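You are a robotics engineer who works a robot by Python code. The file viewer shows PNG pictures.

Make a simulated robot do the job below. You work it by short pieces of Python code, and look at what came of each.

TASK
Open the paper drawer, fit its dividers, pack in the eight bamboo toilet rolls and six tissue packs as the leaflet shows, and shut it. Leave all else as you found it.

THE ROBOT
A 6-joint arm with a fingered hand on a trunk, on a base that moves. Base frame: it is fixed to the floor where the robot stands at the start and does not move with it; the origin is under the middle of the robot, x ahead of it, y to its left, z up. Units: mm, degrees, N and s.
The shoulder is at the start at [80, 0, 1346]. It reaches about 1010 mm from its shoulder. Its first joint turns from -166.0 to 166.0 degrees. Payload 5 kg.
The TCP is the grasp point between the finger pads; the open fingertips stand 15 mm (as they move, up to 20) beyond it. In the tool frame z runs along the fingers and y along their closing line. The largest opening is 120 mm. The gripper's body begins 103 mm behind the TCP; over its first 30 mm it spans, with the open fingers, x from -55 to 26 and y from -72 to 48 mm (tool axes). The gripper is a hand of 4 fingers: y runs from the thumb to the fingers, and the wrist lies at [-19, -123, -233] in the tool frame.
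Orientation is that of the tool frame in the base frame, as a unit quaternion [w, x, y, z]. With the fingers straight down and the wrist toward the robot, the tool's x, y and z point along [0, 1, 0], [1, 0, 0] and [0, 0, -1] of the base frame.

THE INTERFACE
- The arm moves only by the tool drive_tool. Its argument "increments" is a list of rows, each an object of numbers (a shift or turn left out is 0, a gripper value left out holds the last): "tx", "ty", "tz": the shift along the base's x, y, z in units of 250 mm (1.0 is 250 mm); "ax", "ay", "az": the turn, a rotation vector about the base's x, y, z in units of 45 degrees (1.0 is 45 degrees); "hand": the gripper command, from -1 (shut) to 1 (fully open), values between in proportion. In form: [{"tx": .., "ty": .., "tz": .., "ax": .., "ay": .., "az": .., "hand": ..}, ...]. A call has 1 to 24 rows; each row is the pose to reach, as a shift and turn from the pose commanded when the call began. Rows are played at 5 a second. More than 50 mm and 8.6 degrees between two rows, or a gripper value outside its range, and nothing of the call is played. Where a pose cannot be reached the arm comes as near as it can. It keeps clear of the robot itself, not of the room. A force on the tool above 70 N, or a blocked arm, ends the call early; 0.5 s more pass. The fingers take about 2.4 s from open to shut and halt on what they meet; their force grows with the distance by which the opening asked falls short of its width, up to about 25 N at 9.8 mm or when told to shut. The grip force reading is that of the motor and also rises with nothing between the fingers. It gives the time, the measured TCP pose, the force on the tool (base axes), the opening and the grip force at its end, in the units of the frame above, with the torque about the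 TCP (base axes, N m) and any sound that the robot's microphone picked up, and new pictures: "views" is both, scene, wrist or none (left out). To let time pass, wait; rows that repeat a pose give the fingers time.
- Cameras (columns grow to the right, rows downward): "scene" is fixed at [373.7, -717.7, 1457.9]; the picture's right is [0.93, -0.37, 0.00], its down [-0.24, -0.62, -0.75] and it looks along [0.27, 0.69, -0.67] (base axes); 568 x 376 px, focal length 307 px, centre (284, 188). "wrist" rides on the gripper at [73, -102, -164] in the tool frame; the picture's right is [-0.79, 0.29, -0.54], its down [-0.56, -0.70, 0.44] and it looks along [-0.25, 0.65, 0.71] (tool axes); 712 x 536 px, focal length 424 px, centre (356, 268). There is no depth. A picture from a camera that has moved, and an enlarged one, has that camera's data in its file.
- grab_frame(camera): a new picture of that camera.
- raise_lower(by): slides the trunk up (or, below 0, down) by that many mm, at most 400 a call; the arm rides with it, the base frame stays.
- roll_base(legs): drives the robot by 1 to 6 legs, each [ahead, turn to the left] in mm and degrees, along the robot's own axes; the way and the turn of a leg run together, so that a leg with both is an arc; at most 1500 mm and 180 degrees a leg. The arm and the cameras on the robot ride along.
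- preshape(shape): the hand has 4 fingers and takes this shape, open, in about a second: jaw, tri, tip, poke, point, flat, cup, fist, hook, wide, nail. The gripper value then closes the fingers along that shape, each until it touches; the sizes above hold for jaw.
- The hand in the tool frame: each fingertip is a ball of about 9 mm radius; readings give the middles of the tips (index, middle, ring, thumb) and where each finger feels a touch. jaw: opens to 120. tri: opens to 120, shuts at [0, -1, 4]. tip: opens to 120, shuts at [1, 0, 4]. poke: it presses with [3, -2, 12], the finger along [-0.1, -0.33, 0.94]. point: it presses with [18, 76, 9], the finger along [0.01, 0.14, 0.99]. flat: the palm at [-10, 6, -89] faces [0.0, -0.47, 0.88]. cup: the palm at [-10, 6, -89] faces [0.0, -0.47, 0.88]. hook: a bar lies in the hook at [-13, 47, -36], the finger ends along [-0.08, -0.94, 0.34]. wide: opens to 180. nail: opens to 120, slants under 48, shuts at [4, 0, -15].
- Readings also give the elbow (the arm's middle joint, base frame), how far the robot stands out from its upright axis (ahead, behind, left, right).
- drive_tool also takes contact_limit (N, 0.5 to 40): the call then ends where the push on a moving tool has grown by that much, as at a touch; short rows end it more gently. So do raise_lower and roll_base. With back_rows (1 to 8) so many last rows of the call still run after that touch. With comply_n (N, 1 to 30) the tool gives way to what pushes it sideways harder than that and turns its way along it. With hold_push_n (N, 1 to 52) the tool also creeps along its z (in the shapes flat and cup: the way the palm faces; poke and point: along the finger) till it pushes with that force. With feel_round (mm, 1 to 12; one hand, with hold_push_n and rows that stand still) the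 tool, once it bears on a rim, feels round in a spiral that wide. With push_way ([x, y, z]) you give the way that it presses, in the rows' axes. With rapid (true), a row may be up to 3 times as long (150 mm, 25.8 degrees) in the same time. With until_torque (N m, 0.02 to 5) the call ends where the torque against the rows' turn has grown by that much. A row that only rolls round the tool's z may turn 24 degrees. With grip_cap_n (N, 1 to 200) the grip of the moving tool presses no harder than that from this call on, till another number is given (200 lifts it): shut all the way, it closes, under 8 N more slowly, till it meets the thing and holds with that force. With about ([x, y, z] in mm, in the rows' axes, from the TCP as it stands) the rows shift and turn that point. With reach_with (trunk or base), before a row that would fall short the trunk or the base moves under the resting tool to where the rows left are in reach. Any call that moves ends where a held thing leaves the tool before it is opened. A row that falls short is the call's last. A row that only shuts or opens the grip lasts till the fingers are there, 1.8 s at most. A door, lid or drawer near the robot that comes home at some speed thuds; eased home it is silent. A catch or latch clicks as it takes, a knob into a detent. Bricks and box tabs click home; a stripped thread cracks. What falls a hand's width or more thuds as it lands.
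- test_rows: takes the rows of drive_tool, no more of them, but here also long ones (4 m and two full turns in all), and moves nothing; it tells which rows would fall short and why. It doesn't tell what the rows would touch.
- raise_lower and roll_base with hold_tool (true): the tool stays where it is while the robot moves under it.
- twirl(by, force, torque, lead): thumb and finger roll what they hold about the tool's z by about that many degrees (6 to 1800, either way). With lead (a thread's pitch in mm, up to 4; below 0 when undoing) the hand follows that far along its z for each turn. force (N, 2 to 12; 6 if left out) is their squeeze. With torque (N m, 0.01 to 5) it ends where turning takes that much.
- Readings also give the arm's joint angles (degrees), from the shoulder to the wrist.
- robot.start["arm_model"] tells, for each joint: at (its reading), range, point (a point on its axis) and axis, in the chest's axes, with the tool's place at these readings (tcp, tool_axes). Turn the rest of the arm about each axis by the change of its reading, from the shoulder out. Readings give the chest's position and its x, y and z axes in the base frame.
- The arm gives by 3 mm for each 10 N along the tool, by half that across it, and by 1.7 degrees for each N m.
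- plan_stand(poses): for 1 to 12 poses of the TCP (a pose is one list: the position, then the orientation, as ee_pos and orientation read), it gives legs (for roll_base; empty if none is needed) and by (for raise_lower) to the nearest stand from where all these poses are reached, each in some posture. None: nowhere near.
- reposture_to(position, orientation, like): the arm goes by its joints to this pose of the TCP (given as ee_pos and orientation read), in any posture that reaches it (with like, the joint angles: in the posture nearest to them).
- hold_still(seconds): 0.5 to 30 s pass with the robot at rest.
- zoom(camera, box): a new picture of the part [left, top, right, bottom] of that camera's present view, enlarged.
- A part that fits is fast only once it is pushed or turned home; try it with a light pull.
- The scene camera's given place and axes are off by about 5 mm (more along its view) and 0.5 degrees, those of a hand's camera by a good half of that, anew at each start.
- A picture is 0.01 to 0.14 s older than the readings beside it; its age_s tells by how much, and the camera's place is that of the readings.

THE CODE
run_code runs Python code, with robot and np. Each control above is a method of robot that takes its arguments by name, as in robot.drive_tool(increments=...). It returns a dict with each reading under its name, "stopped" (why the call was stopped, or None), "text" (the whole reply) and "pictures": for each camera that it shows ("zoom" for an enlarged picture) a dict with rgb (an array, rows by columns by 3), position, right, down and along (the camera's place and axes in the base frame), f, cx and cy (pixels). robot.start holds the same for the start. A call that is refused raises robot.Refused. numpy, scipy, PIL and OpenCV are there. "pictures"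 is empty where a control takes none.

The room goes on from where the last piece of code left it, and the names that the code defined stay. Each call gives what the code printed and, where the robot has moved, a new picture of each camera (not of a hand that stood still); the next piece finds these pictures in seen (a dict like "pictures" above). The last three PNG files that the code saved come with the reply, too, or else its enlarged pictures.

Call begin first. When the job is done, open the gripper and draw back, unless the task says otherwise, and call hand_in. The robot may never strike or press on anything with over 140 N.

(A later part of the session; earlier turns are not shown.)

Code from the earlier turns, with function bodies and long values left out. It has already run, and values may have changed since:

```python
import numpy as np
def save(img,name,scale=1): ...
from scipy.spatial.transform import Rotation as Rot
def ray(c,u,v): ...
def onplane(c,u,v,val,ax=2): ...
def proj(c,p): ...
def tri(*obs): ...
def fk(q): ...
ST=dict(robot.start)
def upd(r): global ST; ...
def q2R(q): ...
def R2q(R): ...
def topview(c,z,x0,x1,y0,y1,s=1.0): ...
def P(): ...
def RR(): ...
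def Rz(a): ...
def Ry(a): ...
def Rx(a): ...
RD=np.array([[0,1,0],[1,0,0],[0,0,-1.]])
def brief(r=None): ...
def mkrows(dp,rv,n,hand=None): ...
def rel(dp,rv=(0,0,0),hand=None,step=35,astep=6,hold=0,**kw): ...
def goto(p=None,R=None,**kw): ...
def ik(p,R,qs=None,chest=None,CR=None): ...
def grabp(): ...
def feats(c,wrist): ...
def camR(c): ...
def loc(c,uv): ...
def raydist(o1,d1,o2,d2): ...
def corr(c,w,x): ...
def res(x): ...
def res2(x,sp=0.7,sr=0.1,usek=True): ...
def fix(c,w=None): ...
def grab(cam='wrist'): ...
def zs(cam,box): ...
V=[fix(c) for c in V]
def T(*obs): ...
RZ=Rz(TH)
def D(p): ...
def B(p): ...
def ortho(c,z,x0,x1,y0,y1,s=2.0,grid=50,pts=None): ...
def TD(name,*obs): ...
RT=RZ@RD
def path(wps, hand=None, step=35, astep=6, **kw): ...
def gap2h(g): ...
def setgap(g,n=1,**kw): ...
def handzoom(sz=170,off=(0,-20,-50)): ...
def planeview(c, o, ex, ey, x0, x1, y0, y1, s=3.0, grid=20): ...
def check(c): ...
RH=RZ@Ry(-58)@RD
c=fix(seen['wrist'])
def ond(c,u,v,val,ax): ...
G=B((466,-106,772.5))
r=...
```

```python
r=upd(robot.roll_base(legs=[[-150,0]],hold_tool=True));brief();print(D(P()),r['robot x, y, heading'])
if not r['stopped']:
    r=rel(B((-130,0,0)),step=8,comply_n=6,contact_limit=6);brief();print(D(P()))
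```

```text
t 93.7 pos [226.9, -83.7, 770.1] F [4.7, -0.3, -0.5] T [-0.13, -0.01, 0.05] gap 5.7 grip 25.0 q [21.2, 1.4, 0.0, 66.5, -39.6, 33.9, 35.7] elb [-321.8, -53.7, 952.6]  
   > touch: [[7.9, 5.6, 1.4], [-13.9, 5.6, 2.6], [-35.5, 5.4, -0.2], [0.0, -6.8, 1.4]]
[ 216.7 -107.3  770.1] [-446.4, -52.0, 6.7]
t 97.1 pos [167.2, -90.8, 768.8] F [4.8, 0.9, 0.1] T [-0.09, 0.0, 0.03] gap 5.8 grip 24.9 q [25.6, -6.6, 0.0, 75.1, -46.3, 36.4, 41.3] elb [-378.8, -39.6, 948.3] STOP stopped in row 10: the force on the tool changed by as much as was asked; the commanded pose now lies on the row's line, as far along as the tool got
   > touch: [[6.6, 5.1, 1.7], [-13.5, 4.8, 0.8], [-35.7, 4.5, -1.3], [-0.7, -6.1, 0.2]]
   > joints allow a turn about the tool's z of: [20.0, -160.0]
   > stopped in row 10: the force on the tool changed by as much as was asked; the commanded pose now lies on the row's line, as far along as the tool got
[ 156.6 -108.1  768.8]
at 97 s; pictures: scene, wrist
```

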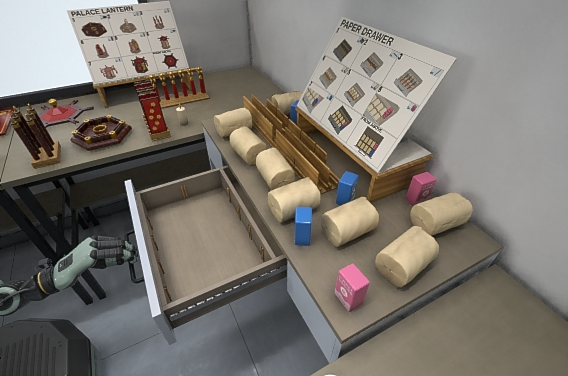

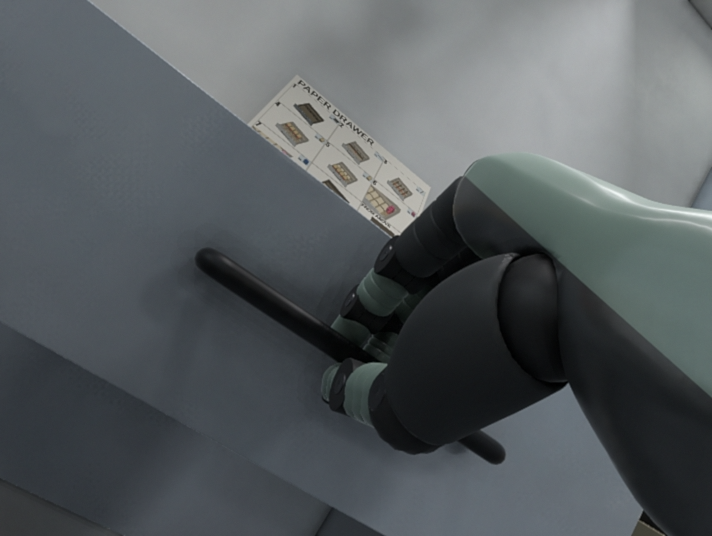

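```python
r=rel(B((-10,0,0)),step=2,comply_n=6,contact_limit=5);brief();print(D(P()))
if r['stopped']:
    setgap(42,2);brief()
    rel(-60*RH[:,2],hand=gap2h(42),step=15);brief()
    a=zs('scene',[115,150,325,350]);save(a['rgb'],'a.png',2)
```

```text
t 98.0 pos [167.5, -89.0, 769.6] F [5.3, 0.1, 0.1] T [-0.13, 0.0, 0.05] gap 5.8 grip 24.9 q [25.6, -6.6, 0.0, 75.0, -46.4, 36.4, 41.2] elb [-376.8, -39.7, 949.4] STOP stopped in row 3: the force on the tool changed by as much as was asked; the commanded pose now lies on the row's line, as far along as the tool got
   > touch: [[6.7, 5.8, 0.2], [-14.4, 4.3, 0.4], [-35.4, 5.1, -2.9], [0.1, -6.2, -0.5]]
   > joints allow a turn about the tool's z of: [20.0, -160.0]
   > stopped in row 3: the force on the tool changed by as much as was asked; the commanded pose now lies on the row's line, as far along as the tool got
[ 157.1 -106.3  769.6]
t 100.2 pos [167.0, -88.8, 770.1] F [0.2, -1.2, 0.4] T [0.0, 0.02, -0.02] gap 41.1 grip 0.0 q [25.6, -6.6, 0.0, 75.0, -46.5, 36.3, 41.3] elb [-376.8, -39.7, 949.4]  
   > mean force: [2.18, 0.0, -1.04]
   > joints allow a turn about the tool's z of: [20.0, -160.0]
t 101.5 pos [114.3, -95.7, 801.5] F [0.6, -0.6, -0.4] T [0.04, 0.04, -0.03] gap 41.1 grip 0.0 q [30.8, -15.0, 0.0, 88.5, -57.8, 37.0, 53.1] elb [-431.2, -11.5, 957.9]  
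   > joints allow a turn about the tool's z of: [10.0, -160.0]
at 101 s; pictures: scene, wrist, a.png
```

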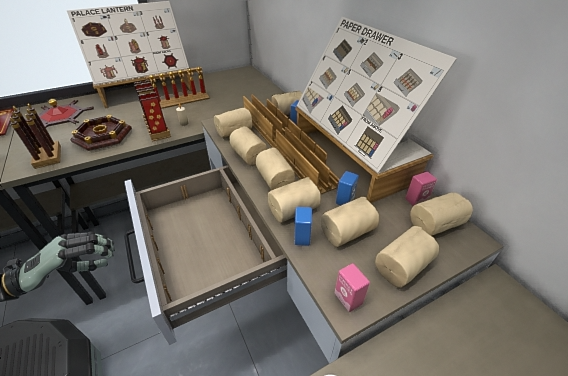

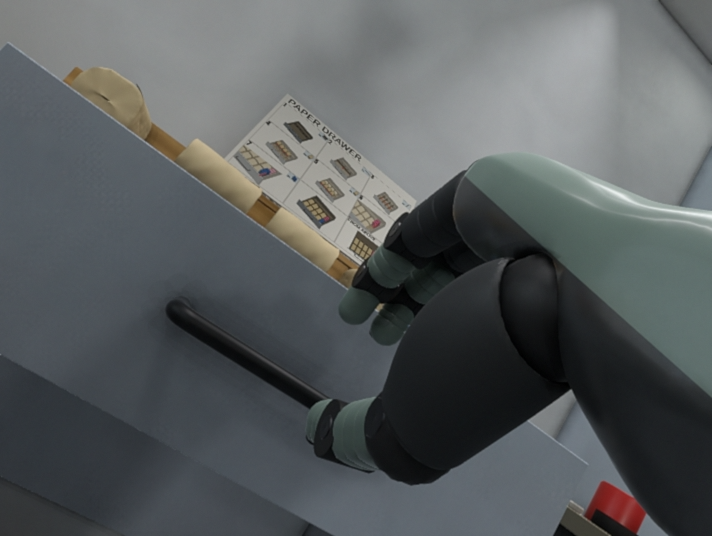

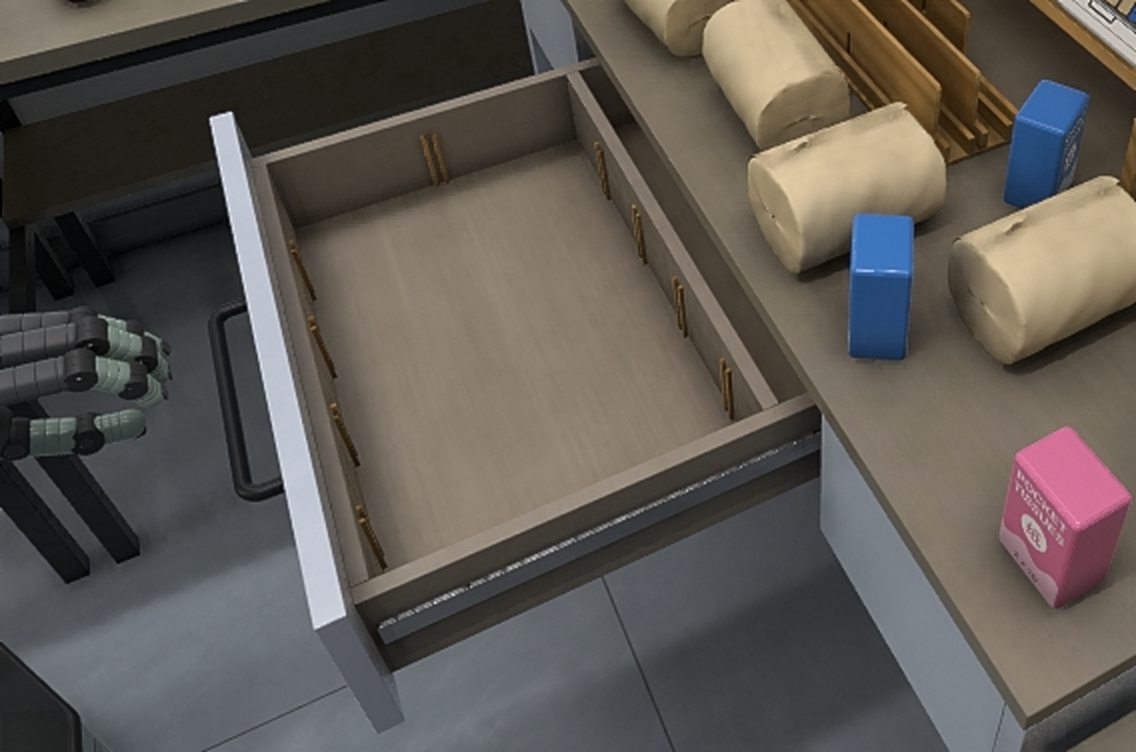

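```python
upd(robot.raise_lower(by=180));brief()
goto(B((200,-105,1080)),RH);brief()
pt=B((250,-105,1080))
q,e,pts=ik(pt,RT,np.array([15,20,0,90,10,-80,-10.]));print(q,e)
r=upd(robot.reposture_to(position=pt.tolist(),orientation=R2q(RT),like=q.tolist()));brief()
r=upd(robot.roll_base(legs=[[200,0]]));brief();print(r['robot x, y, heading'])
upd(robot.preshape(shape='flat'))
goto(B((330,-170,1000)),RT,hand=1);brief();D1=grab()
```

```text
t 104.2 pos [113.4, -97.0, 980.5] F [0.0, 0.5, 0.5] T [-0.01, 0.01, 0.0] gap 41.1 grip 0.0 q [31.0, -15.0, 0.0, 88.7, -58.1, 37.1, 53.4] elb [-432.9, -11.1, 1135.0]  
t 105.5 pos [210.2, -82.3, 1079.0] F [0.1, -0.4, 0.6] T [0.02, 0.0, 0.03] gap 41.1 grip 0.1 q [21.8, -6.5, 0.0, 97.7, -78.9, 21.6, 80.4] elb [-378.3, -37.4, 1129.9]  
   > joints allow a turn about the tool's z of: [10.0, -160.0]
[ 14.2  23.6   0.   95.6   8.3 -83.1 -12.1] 7.890555266552674e-13
t 109.9 pos [260.1, -76.9, 1080.2] F [0.0, -0.2, 0.0] T [-0.03, 0.02, -0.03] gap 41.2 grip 0.1 q [14.2, 23.4, 0.0, 95.9, 8.4, -82.9, -12.0] elb [-172.5, -68.3, 1180.9]  
t 112.0 pos [458.8, -55.3, 1079.4] F [-0.5, 0.3, -0.1] T [-0.01, 0.01, 0.03] gap 41.2 grip 0.0 q [14.1, 23.6, 0.0, 95.6, 8.1, -83.2, -12.0] elb [25.8, -42.9, 1183.0]  
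[-251.7, -28.1, 6.4]
t 114.4 pos [346.0, -136.5, 1002.6] F [-0.2, -0.2, 0.6] T [-0.01, -0.01, -0.02] gap 0.0 grip 0.1 q [27.0, 8.1, 0.0, 104.3, 15.9, -78.8, -24.9] elb [-82.4, -55.2, 1137.7]  
   > joints allow a turn about the tool's z of: [110.0, -90.0]
at 114 s; pictures: scene, wrist
```

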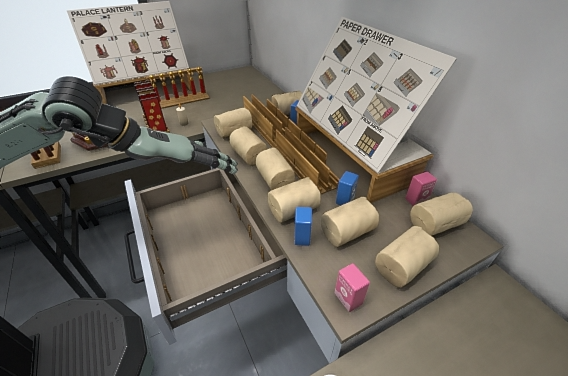

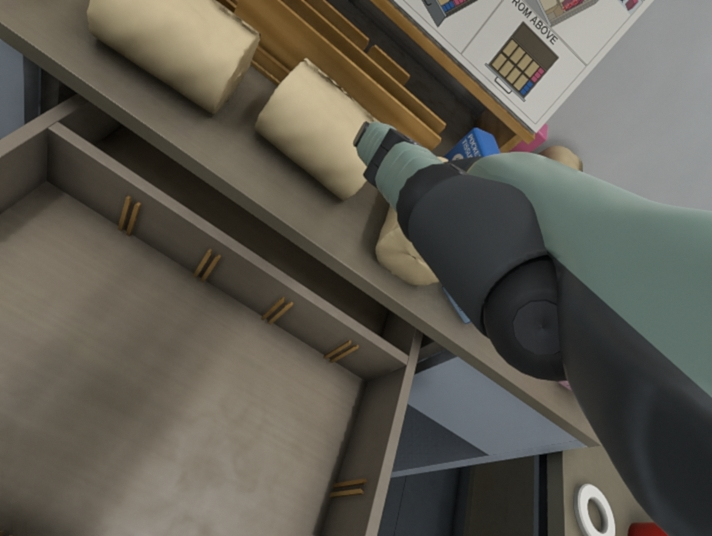

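```python
poses=[(B((330,-200,1000)),RZ@Ry(25)@RD),(B((400,-120,980)),RZ@Rz(-30)@Ry(25)@RD),(B((380,20,980)),RZ@Rz(-25)@Ry(20)@RD),(B((380,-130,950)),RZ@Rz(50)@RD)]
q=None
for p,R in poses:
    q,e,pts=ik(p,R,q);print(p,q,round(e,1),pts[3],pts[5])
DV=[D1]
for p,R in poses:
    goto(p,R,hand=1);brief();DV.append(grab())
save(np.vstack([np.hstack([DV[-4]['rgb'],DV[-3]['rgb']]),np.hstack([DV[-2]['rgb'],DV[-1]['rgb']])]),'a.png')
```

```text
[ 349.4 -163.8 1000. ] [ 24.4  24.4   0.   85.7   4.9 -99.1 -22.8] 0.0 [  22.2  -82.1 1182.5] [ 338.6 -184.5 1263.1]
[410.5 -76.8 980. ] [ 13.6  28.3   0.   75.8  -3.5 -92.7  16.3] 0.0 [  54.3  -47.5 1197.4] [ 390.8  -89.3 1243.1]
[375.7  60.3 980. ] [ -1.7  20.3   0.   88.3  -7.7 -93.4  25.6] 0.0 [   4.5    5.8 1169. ] [ 335.5   53.5 1241. ]
[391.7 -88.9 950. ] [ 26.1  23.8   0.   73.1  35.7 -87.1 -74.5] 0.0 [  17.   -86.7 1180.6] [ 339.2 -201.7 1183. ]
t 115.9 pos [349.9, -163.1, 998.5] F [0.3, 0.0, 0.4] T [-0.01, -0.01, 0.0] gap 0.0 grip 0.1 q [24.4, 24.5, 0.0, 85.3, 5.2, -98.6, -22.6] elb [26.0, -81.6, 1184.1]  
   > joints allow a turn about the tool's z of: [110.0, -70.0]
t 117.2 pos [411.0, -76.7, 979.1] F [0.7, -0.2, -0.6] T [0.01, -0.01, -0.02] gap 0.0 grip 0.0 q [13.4, 28.8, 0.0, 74.8, -3.8, -92.6, 16.5] elb [53.1, -43.7, 1198.4]  
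   > joints allow a turn about the tool's z of: [70.0, -80.0]
t 118.7 pos [373.4, 59.7, 981.6] F [0.1, 0.5, 0.4] T [-0.01, 0.02, 0.03] gap 0.0 grip 0.1 q [-1.8, 19.9, 0.0, 88.9, -8.0, -93.0, 25.4] elb [-1.1, 4.8, 1166.4]  
   > joints allow a turn about the tool's z of: [90.0, -110.0]
t 121.8 pos [391.8, -86.9, 949.2] F [0.8, 0.7, 0.1] T [0.01, 0.01, 0.01] gap 0.0 grip 0.0 q [25.9, 24.2, 0.0, 72.4, 35.6, -86.8, -74.7] elb [15.9, -87.5, 1183.1]  
   > joints allow a turn about the tool's z of: [200.0, -60.0]
at 122 s; pictures: scene, wrist, a.png
```

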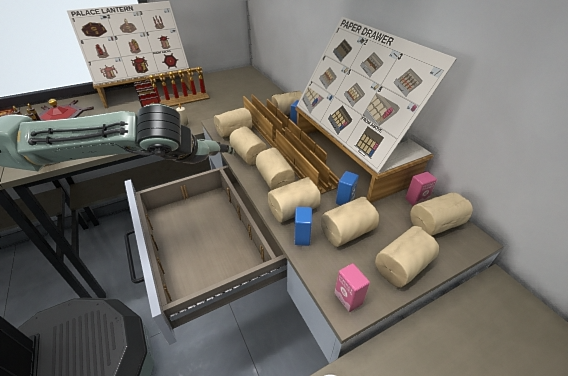

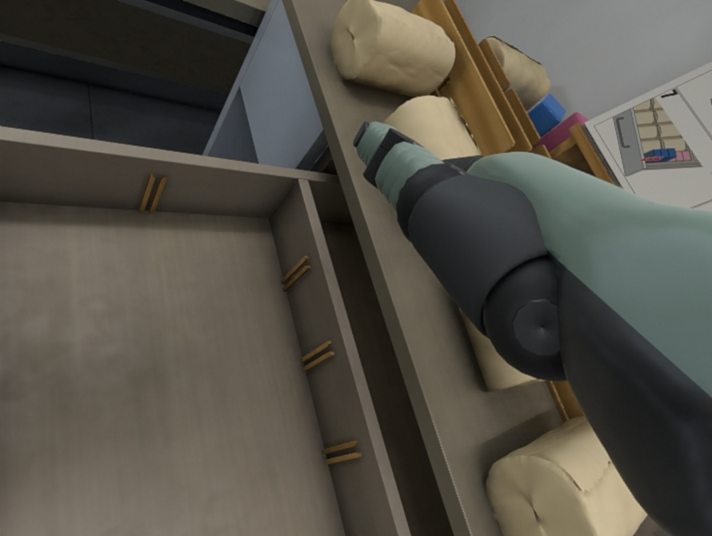

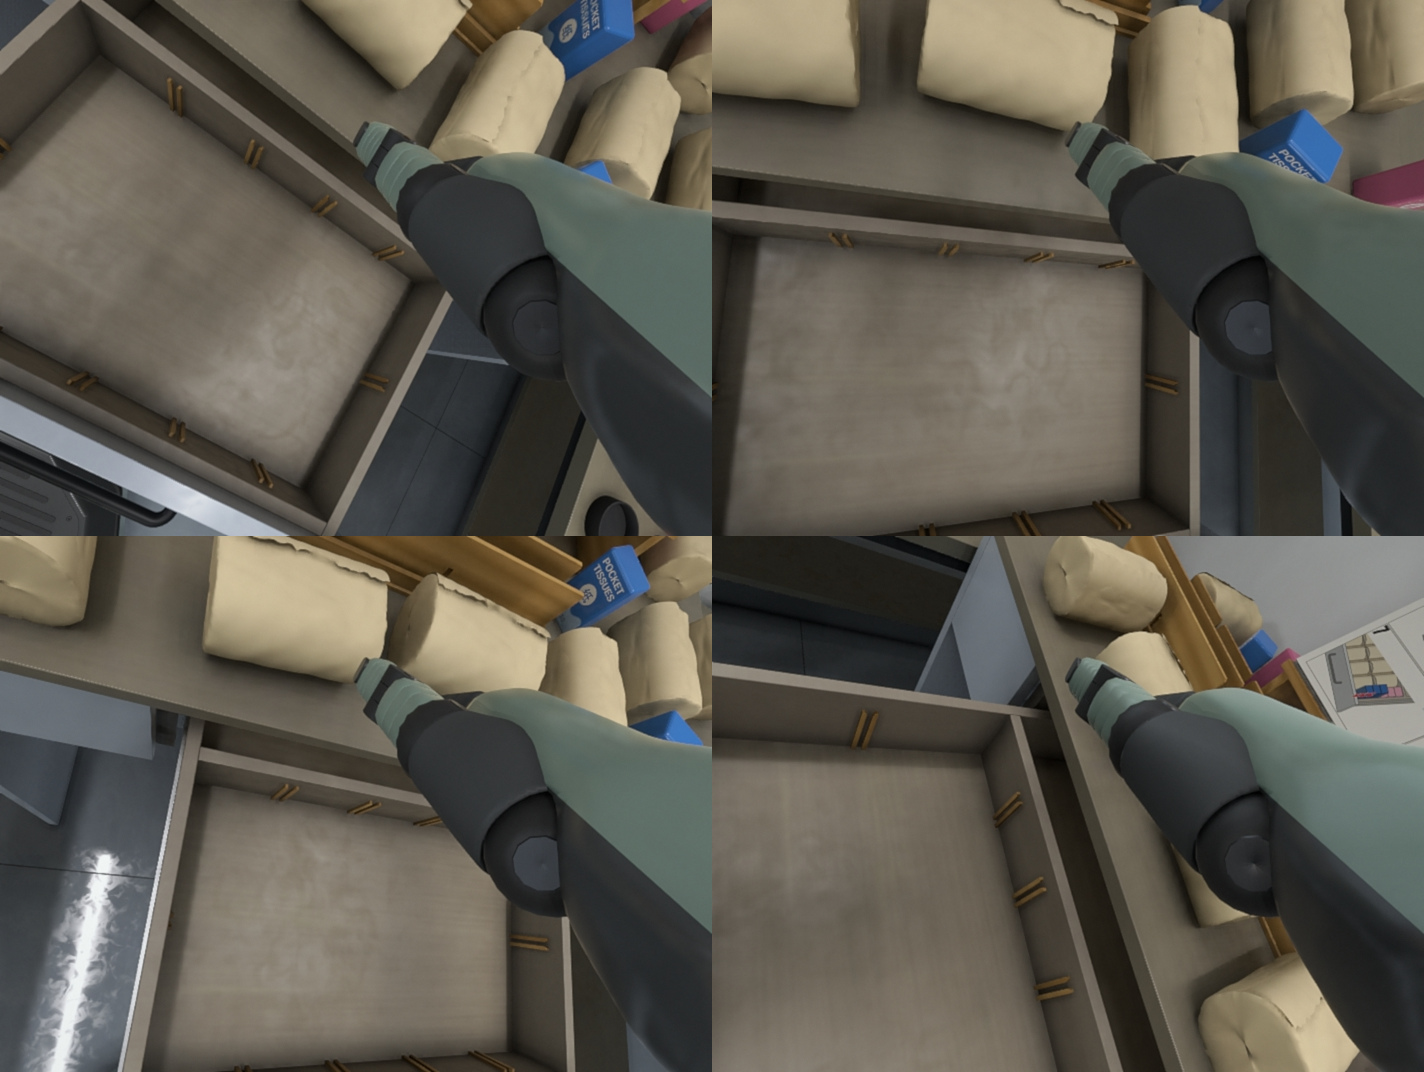

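```python
d0,d1,d2,d3,d4=DV
SD=zs('scene',[115,150,325,350]) if 0 else None
TD('top BL',(d0,50,130,1),(d1,83,25,1),(d3,199,223,1),(d4,298,179,1))
TD('floor BL',(d0,48,181,1),(d1,101,55,1),(d3,209,250,1),(d4,270,218,1))
TD('top BR',(d0,407,364,1),(d1,437,283,1))
TD('floor BR',(d0,364,379,1),(d1,412,282,1))
TD('floor FR',(d1,304,487,1),(d2,430,499,1),(d3,508,513,1))
TD('top FR',(d1,322,523,1),(d2,478,529,1))
z1=zs('wrist',[110,155,200,223]);save(z1['rgb'],'a.png')
z2=zs('wrist',[260,240,380,380]);save(z2['rgb'],'b.png')
```

```text
top BL [479.6  90.5 803.7] [3.7, 13.4, 5.5, 4.7]
floor BL [473.8  81.  749.5] [4.4, 1.5, 3.7, 1.4]
top BR [ 443.4 -286.5  862.2] [1.8, 1.8]
floor BR [ 479.5 -315.5  732.6] [1.4, 1.4]
floor FR [ 218.9 -320.9  723.6] [2.9, 3.9, 2.3]
top FR [ 219.  -320.3  808.5] [1.9, 1.9]
at 122 s; pictures: a.png, b.png
```

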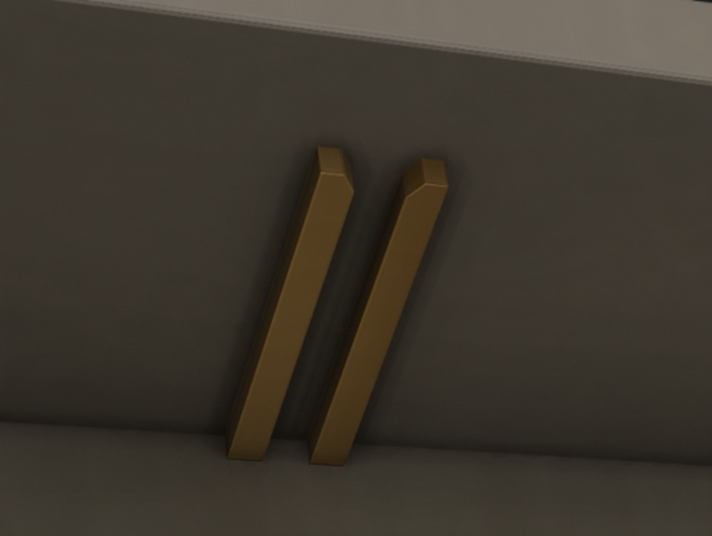

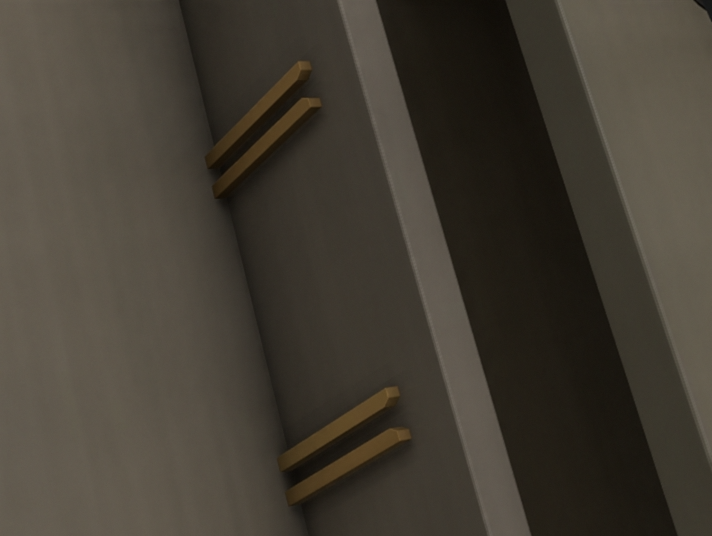

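```python
from scipy import ndimage as ndi
def ribs(c):
    im=c['rgb'].astype(float);s=(im[...,0]-im[...,2])/(im[...,0]+1)
    m=s>0.38
    lab,n=ndi.label(ndi.binary_dilation(m,iterations=5));out=[]
    for i in range(1,n+1):
        mm=(lab==i)&m
        if 60<mm.sum()<900:
            v,u=np.nonzero(mm)
            if u.min()>1 and v.min()>1 and u.max()<im.shape[1]-2 and v.max()<im.shape[0]-2: out.append((u.mean()+.5,v.mean()+.5,mm.sum()))
    return out
nom={'L':(349,92),'R':(349,-326)}
for k,y in enumerate([6,-85,-175,-266]): nom['B%d'%k]=(478,y);nom['F%d'%k]=(220,y)
OB={k:[] for k in nom}
for c in DV:
    for u,v,n in ribs(c):
        p=D(onplane(c,u,v,760))
        for k,xy in nom.items():
            if np.linalg.norm(p[:2]-xy)<25: OB[k].append((c,u,v))
for k,o in OB.items():
    if len(o)>1: p,e=tri(*o);print(k,D(p),e,[[x is c for x in DV].index(True) for c,_,_ in o])
    print('     ',[D(onplane(c,u,v,757))[:2] for c,u,v in o])
save(ortho(d1,808,170,530,-380,150,2.4,20),'a.png');save(ortho(d3,808,170,530,-380,150,2.4,20),'b.png')
```

```text
[array([352.4,  93.3])]
R [ 349.9 -322.2  757.5] [0.5, 1.0, 0.8, 0.4] [0, 1, 2, 3]
      [array([ 350. , -321.9]), array([ 350.5, -323.4]), array([ 349. , -322.6]), array([ 350.2, -322.3])]
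B0 [480.7   6.4 759.3] [1.1, 0.8, 0.7, 0.4, 0.4] [0, 1, 2, 3, 4]
      [array([481.2,   7.6]), array([482.5,   7.2]), array([480.3,   6.4]), array([481.7,   5.7]), array([482.4,   7.1])]
      []
B1 [480.4 -83.5 759. ] [1.1, 0.7, 1.1, 0.5, 0.6] [0, 1, 2, 3, 4]
      [array([480.7, -82.6]), array([481.9, -83.5]), array([480.1, -84.5]), array([481.2, -83.9]), array([482.3, -83. ])]
      [array([219.8, -82.6])]
B2 [ 481.6 -173.5  754.4] [0.7, 1.1, 2.2, 3.4, 1.6] [0, 1, 2, 3, 4]
      [array([ 480.8, -173. ]), array([ 481.4, -174. ]), array([ 480. , -174.5]), array([ 479.1, -168.1]), array([ 481.9, -173.4])]
      [array([ 219.5, -174. ])]
B3 [ 479.6 -263.   759. ] [0.9, 1.0, 0.4] [0, 1, 2]
      [array([ 480.3, -262.9]), array([ 481.3, -264.4]), array([ 479.5, -264.2])]
F3 [ 220.1 -263.1  760.9] [0.5, 0.5] [1, 2]
      [array([ 219.6, -264.8]), array([ 217.9, -264.7])]
at 122 s; pictures: a.png, b.png
```

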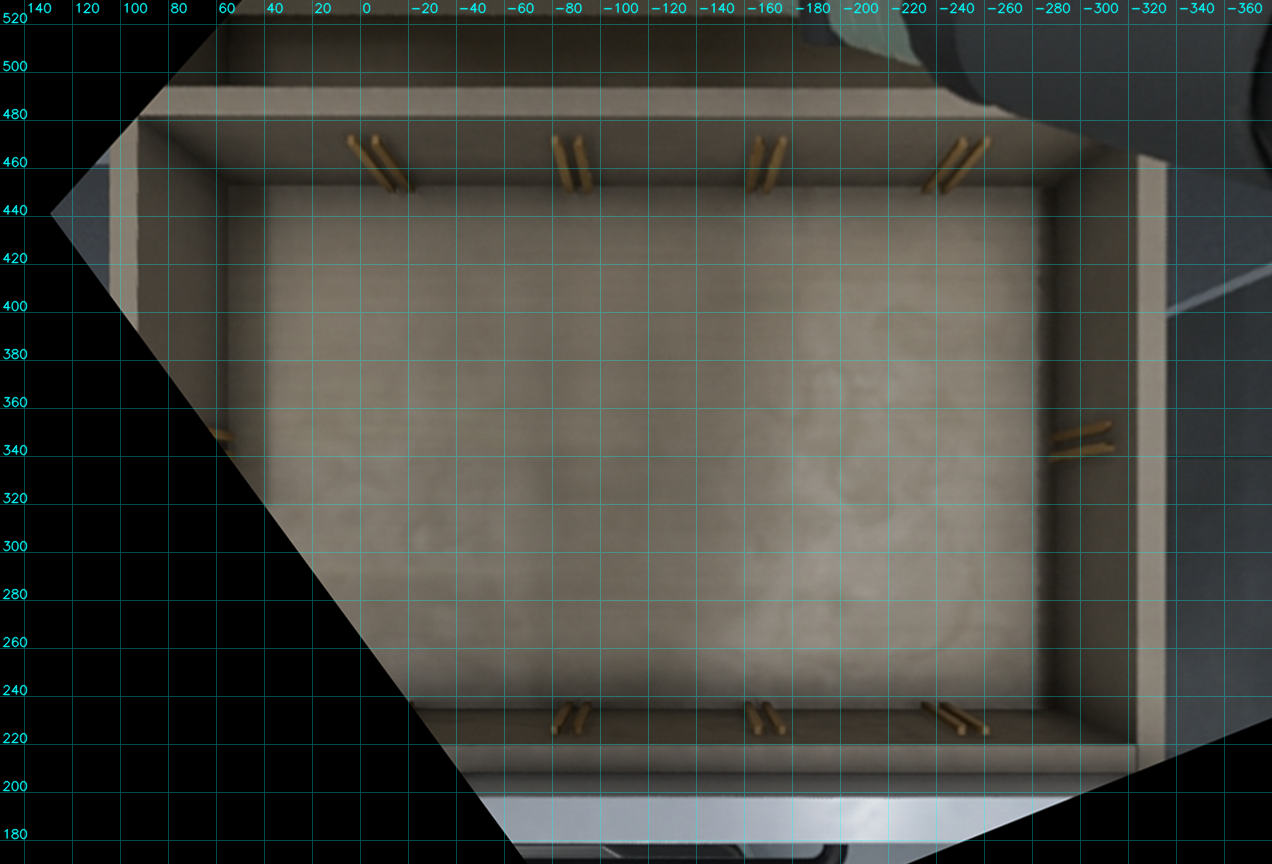

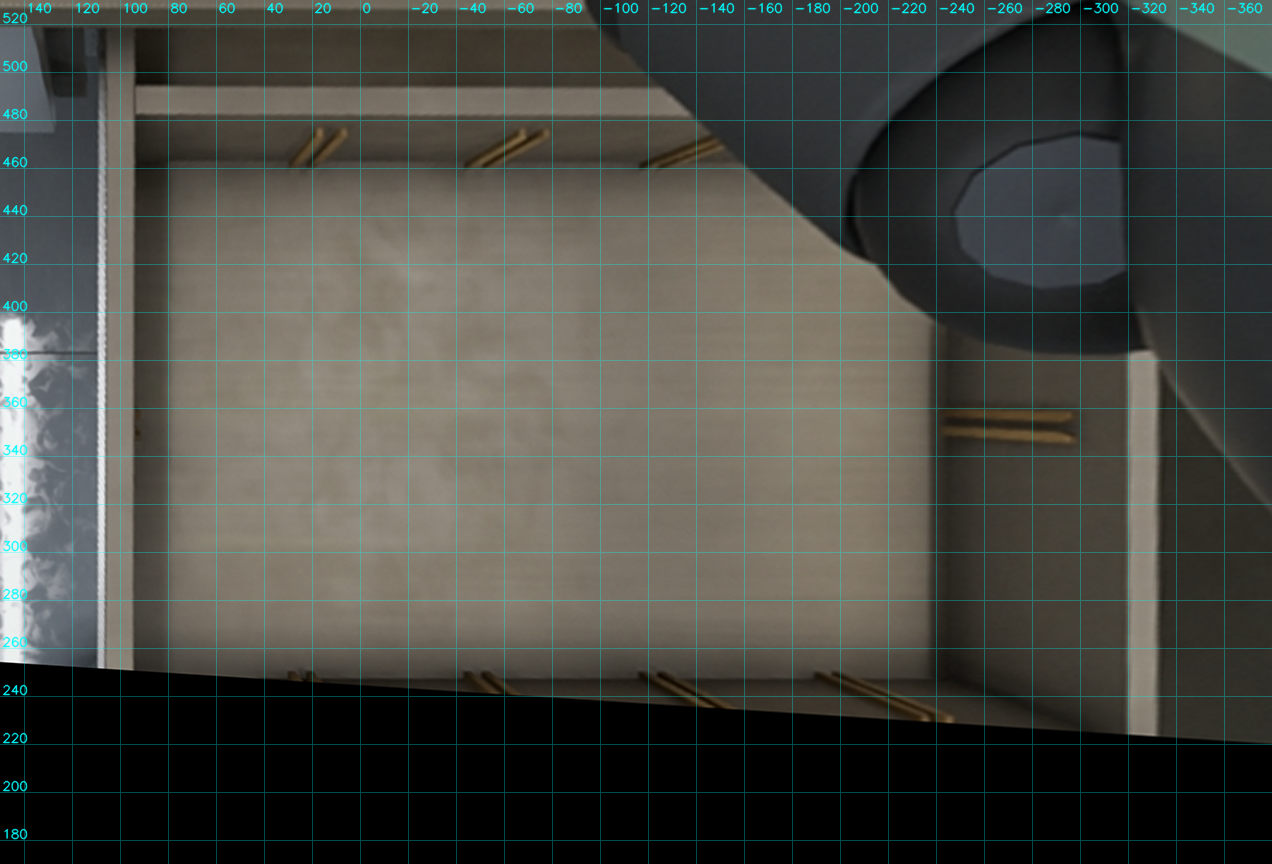

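```python
a,b=V[1],V[2]
for n,(p1,p2) in enumerate(zip([(634,519),(688,517),(711,592),(655,598)],[(288,245),(364,252),(379,333),(298,328)])): TD('blueL',(a,*p1,2),(b,*p2,2))
for n,(p1,p2) in enumerate(zip([(718,416),(759,450),(727,494),(686,456)],[(433,175),(479,215),(424,252),(375,206)])): TD('pinkL',(a,*p1,2),(b,*p2,2))
TD('shelf top FL',(a,779,664,2),(b,426,385,2));TD('shelf bot FL',(a,772,674,2),(b,420,399,2));TD('leg foot',(a,692,714,2),(b,396,478,2))
save(np.hstack([ortho(V[1],946,700,1000,50,350,2.3,20),ortho(V[2],946,700,1000,50,350,2.3,20)]),'a.png')
save(np.hstack([ortho(V[4],946,500,1000,-600,-220,1.8,20),ortho(V[8],946,500,1000,-600,-220,1.8,20)]),'b.png')
```

```text
blueL [841.7 190.9 942.2] [0.5, 0.5]
blueL [861.2 161.8 945.6] [0.4, 0.4]
blueL [825.5 133.7 939.4] [1.0, 1.0]
blueL [803.9 164.2 937.7] [1.7, 1.7]
pinkL [950.5 161.1 942.1] [0.2, 0.2]
pinkL [942.3 127.9 943.4] [0.6, 0.6]
pinkL [896.2 140.2 939. ] [1.9, 1.9]
pinkL [903.5 173.6 941.2] [1.7, 1.7]
shelf top FL [784.3  99.7 970.1] [0.0, 0.0]
shelf bot FL [780.9  98.9 963.5] [0.3, 0.3]
leg foot [793.7  92.5 871.7] [2.7, 2.7]
at 122 s; pictures: a.png, b.png
```

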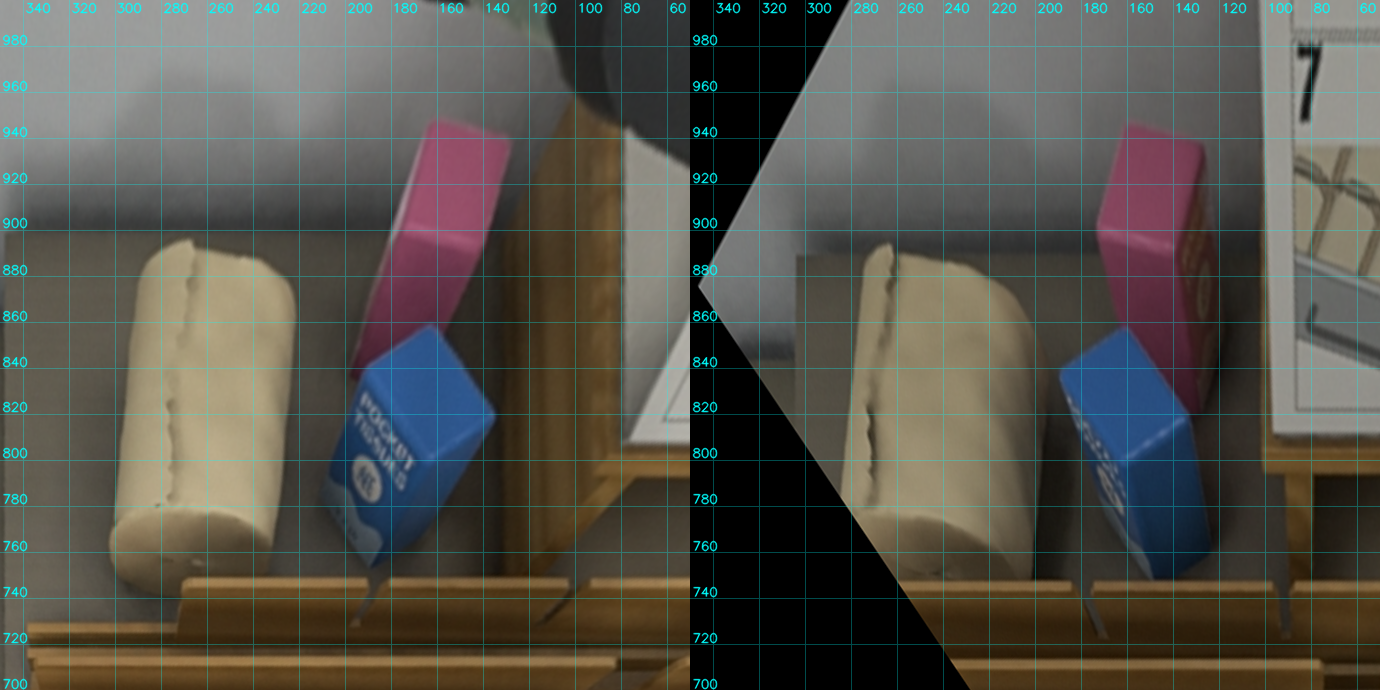

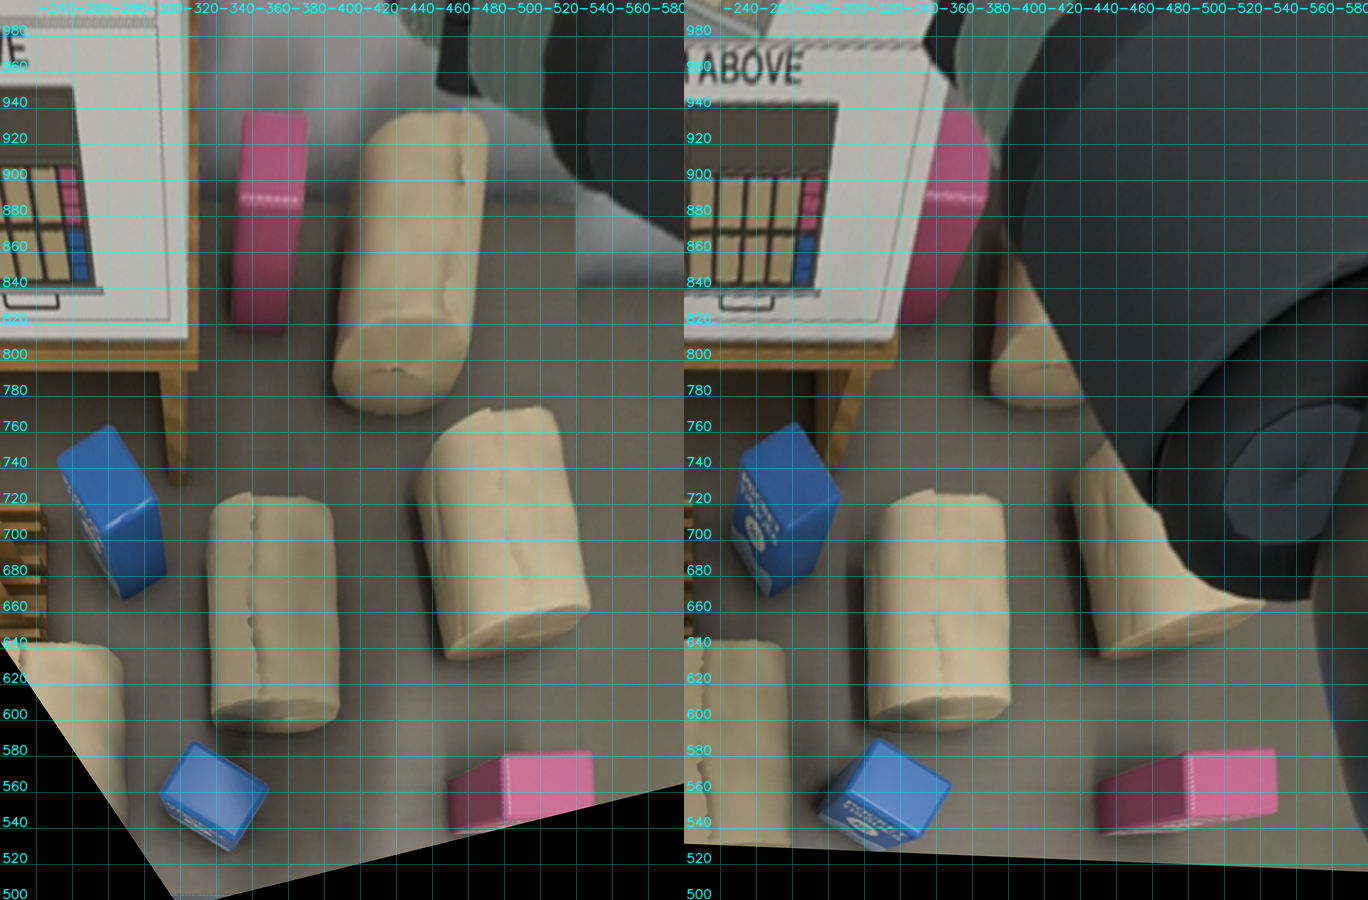

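```python
def basex(): return D(list(ST['robot x, y, heading'][:2])+[0])[0]
def stand(x,z=None):
    if abs(x-basex())>12:
        r=upd(robot.roll_base(legs=[[float(x-basex()),0]]))
        if r['stopped']: brief();raise RuntimeError('base stopped')
    if z is not None and abs(z-ST['chest position'][2])>12:
        r=upd(robot.raise_lower(by=float(z-ST['chest position'][2])))
        if r['stopped']: brief();raise RuntimeError('trunk stopped')
def still(s=0.5): return upd(robot.hold_still(seconds=s))
def Rt(yaw=0,pitch=0,roll=0): return RZ@Rz(yaw)@Ry(-pitch)@Rx(roll)@RD
def ypr(R=None):
    R=RR() if R is None else R
    a=Rot.from_matrix(RZ.T@R@RD.T).as_euler('ZYX',degrees=True);return np.array([a[0],-a[1],a[2]])
def st(tag=''):
    r=ST;touch=[l for l in r['text'].split('\n') if l.startswith(('touch','sound','heard','out of reach','stopped'))]
    known=('clock','ee_pos','orientation','wrist_force','ft_torque','finger_gap','grip_force','shape','fingertips','joint angles','elbow','trunk travel','robot x','stands out','chest','mean force','joints allow','touch')
    Fm=r['mean force'] if 'mean force:' in r['text'] else r['wrist_force']
    print(tag,'P',D(P()),'ypr',ypr(),'F',D(Fm),'T',np.round(D(r['ft_torque']),2).tolist(),'gap',r['finger_gap'],'grip',r['grip_force'],*[ '| '+l[:150] for l in r['text'].split('\n') if not l.startswith(known)])
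def go(p=None,R=None,fine=False,**kw):
    r=goto(None if p is None else B(p),R,**kw)
    if r['stopped'] or 'out of reach' in r['text']:
        st('!!')
        if 'contact_limit' not in kw: raise RuntimeError('move ended early')
        return r
    if fine:
        still();goto(None if p is None else B(p),R,hold=1);r=still()
    return r
def ikd(p,R,bx=None,cz=None,qs=None):
    ch=np.array(ST['chest position'])
    if bx is not None: ch=ch+np.array(ST['chest axes'][0])*(bx-basex())
    if cz is not None: ch[2]=cz
    q,e,pts=ik(B(p),R,qs,chest=ch);return q,round(e,1),D(pts[3]),D(pts[3]-pts[1])
go((400,-50,1080),Rt(),hand=1)
upd(robot.preshape(shape='jaw'))
stand(-50);print(ST['robot x, y, heading'])
print(ikd((754,157,927),Rt(0,5),cz=1480),ikd((754,157,1050),Rt(0,5),cz=1480))
stand(-50,1480)
go((700,180,1060),Rt(0,5),hand=gap2h(14))
go((754,165,975),Rt(0,5),hand=gap2h(14),fine=True,step=15);st()
c=grab();save(ortho(c,934.5,660,900,60,360,3.5,10),'a.png')
save(handzoom(110,(0,0,0))['rgb'],'b.png',1.5)
```

```text
[-49.2, -4.4, 6.3]
(array([-13.1,  32.7,   0. ,  62.2, -11. , -54.2,  16.5]), 0.0, array([ 278.6,   58.7, 1158.1]), array([ 245.5,   58.4, -321.9])) (array([-13.2,  35.5,   0. ,  78.3,  -9.3, -72.6,  12.8]), 0.0, array([ 293.3,   62.2, 1170.5]), array([ 260.2,   61.8, -309.5]))
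 P [753.3 164.8 974.6] ypr [ 0.1  5.1 -0.2] F [ 0.2 -0.2 -0.5] T [-0.02, 0.02, -0.01] gap 13.6 grip 0.1
at 134 s; pictures: scene, wrist, a.png, b.png
```

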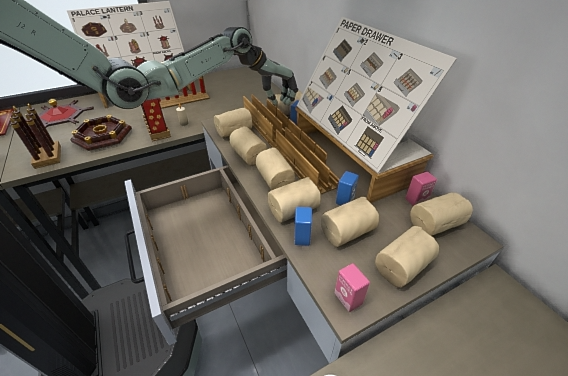

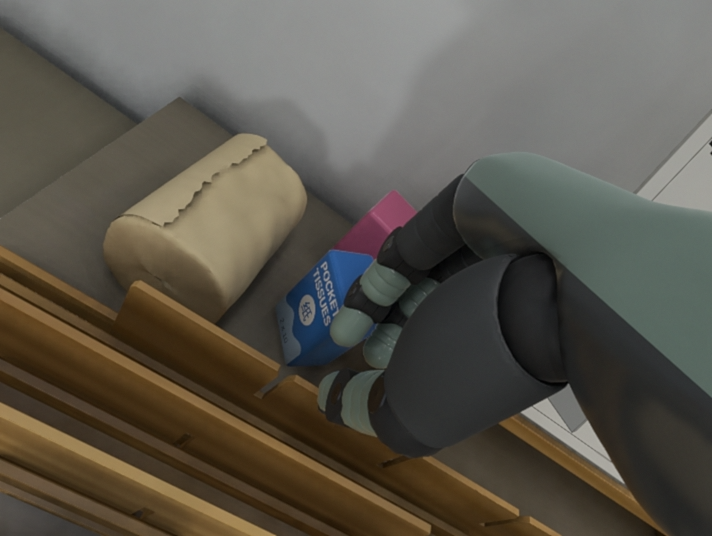

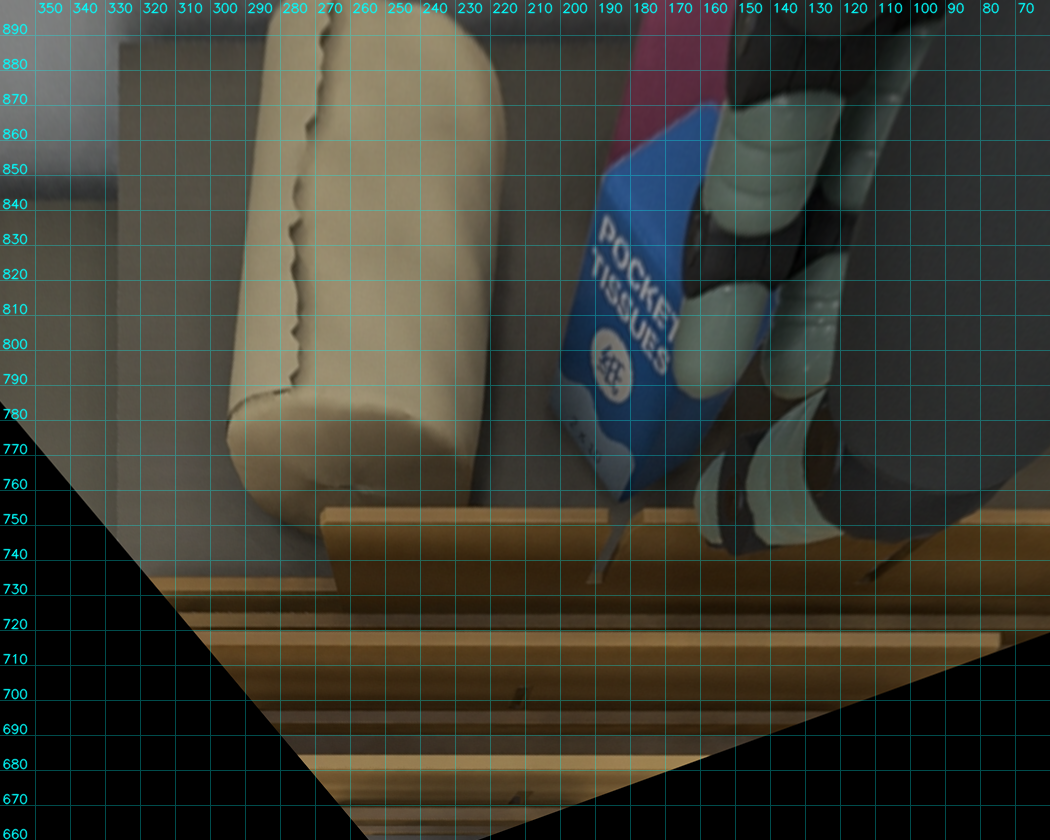

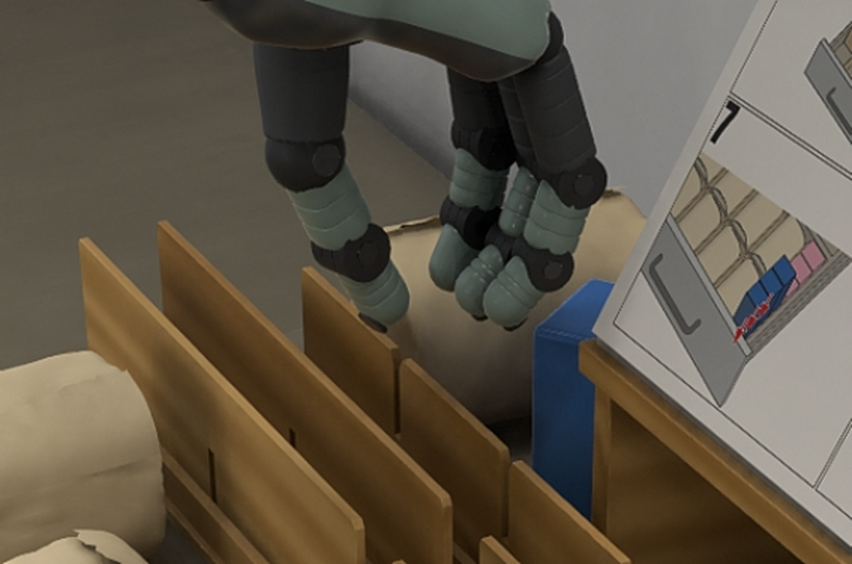

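```python
go((754,156,948),Rt(0,5),hand=gap2h(14),contact_limit=3,step=10);st()
go((754,156,926.5),Rt(0,5),hand=gap2h(14),contact_limit=2.5,step=4);st();print(ST['text'])
save(handzoom(80,(0,0,0))['rgb'],'b.png',1.5)
```

```text
P [753.9 156.  947.6] ypr [-0.   5.2  0.2] F [-0.6  1.1 -0.3] T [-0.01, -0.02, 0.0] gap 13.6 grip 0.0
 P [755.5 156.7 926.8] ypr [-0.   4.9 -0.3] F [ 1.1 -0.1 -0.1] T [-0.01, 0.02, 0.04] gap 13.6 grip 0.2
clock: 137.1
ee_pos: [734.6, 236.1, 926.8]
orientation: [0.03, 0.668, 0.743, 0.03]
wrist_force: [1.1, 0.0, -0.1]
ft_torque: [-0.01, 0.02, 0.04]
finger_gap: 13.6
grip_force: 0.2
shape: jaw
fingertips: [[7.7, 16.2, 5.6], [-14.2, 16.3, 5.3], [-35.6, 16.6, 0.7], [0.1, -16.6, 4.4]]
joint angles: [-13.1, 33.2, 0.0, 61.0, -11.2, -53.7, 16.5]
elbow: [271.8, 89.7, 1161.4]
joints allow a turn about the tool's z of: [60.0, -60.0]
trunk travel left (down, up): [-760.0, 80.0]
robot x, y, heading: [-49.3, -4.4, 6.3]
stands out: [866.0, 296.0, 338.0, 338.0]
chest position: [-49.0, -5.4, 1481.3]
chest axes: [[0.994, 0.1096, -0.0001], [-0.1096, 0.994, -0.0001], [0.0001, 0.0001, 1.0]]
at 137 s; pictures: scene, wrist, b.png
```

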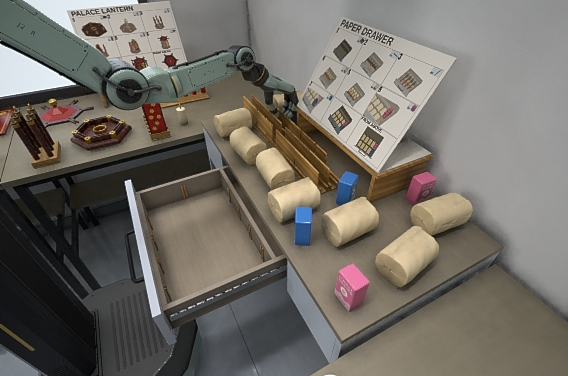

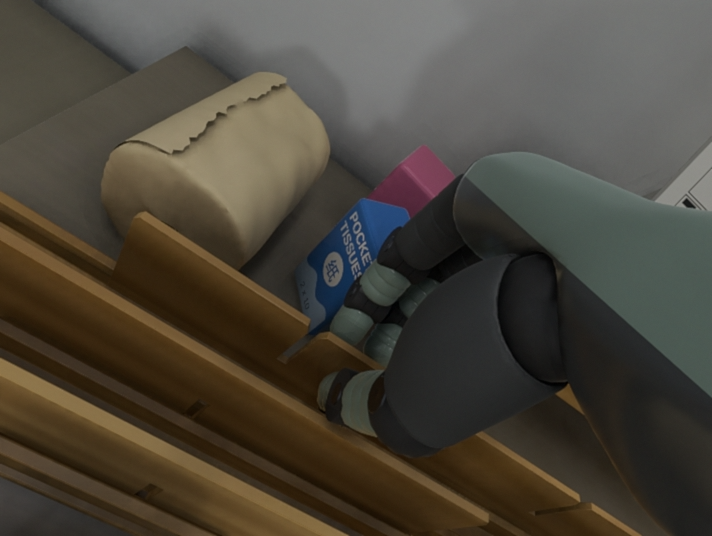

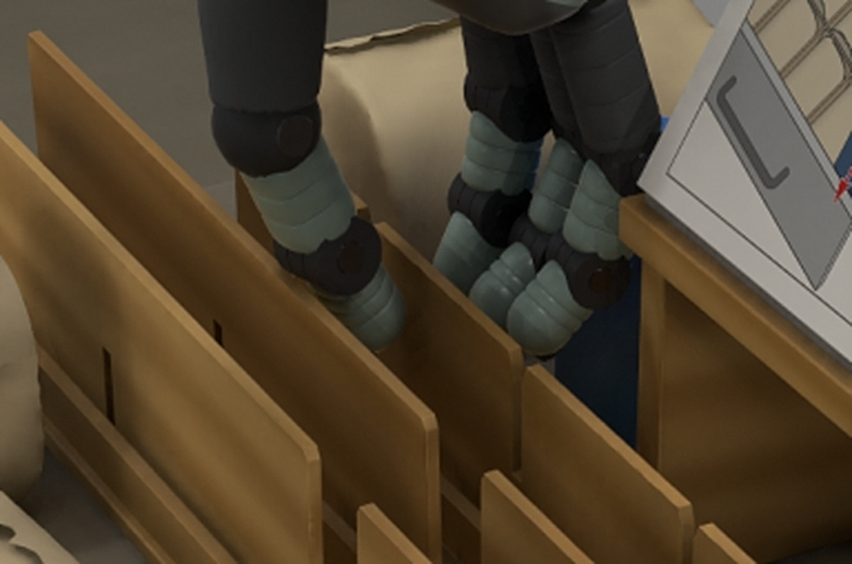

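```python
c2=grab()
print(ond(c2,141,211,933.5,2),ond(c2,309,319,933.5,2),ond(c2,578,497,933.5,2))
rel(B((-1.5,0,-1.5)),contact_limit=3)
setgap(0,2);still();st();print(ST['fingertips'],ST['touch'] if 'touch' in ST else '')
rel((0,0,8),step=2);still();st();print(ST['fingertips'])
save(zs('scene',[245,85,345,185])['rgb'],'b.png',2)
```

```text
[755.6 268.6 933.5] [756.2 186.  933.5] [754.6   1.7 933.5]
 P [753.3 156.2 924.2] ypr [ 0.3  4.9 -0.1] F [-0.8  0.   0.2] T [0.02, 0.08, 0.19] gap 0.1 grip 24.6
[[5.6, 8.0, 4.6], [-13.6, 7.6, 3.5], [-36.5, 8.0, 1.1], [1.0, -9.3, 3.3]] [[7.6, 2.4, 4.7], [-14.6, 2.4, 4.5], [-36.0, 1.4, -0.2], [0.2, -2.6, 4.2]]
 P [752.1 155.  933.3] ypr [-0.   4.9 -0.2] F [-0.6  0.1 -0.8] T [0.07, 0.02, 0.21] gap 0.1 grip 24.8
[[5.6, 8.0, 4.6], [-14.1, 7.4, 4.7], [-36.5, 8.0, 1.1], [1.0, -9.3, 3.3]]
at 141 s; pictures: scene, wrist, b.png
```

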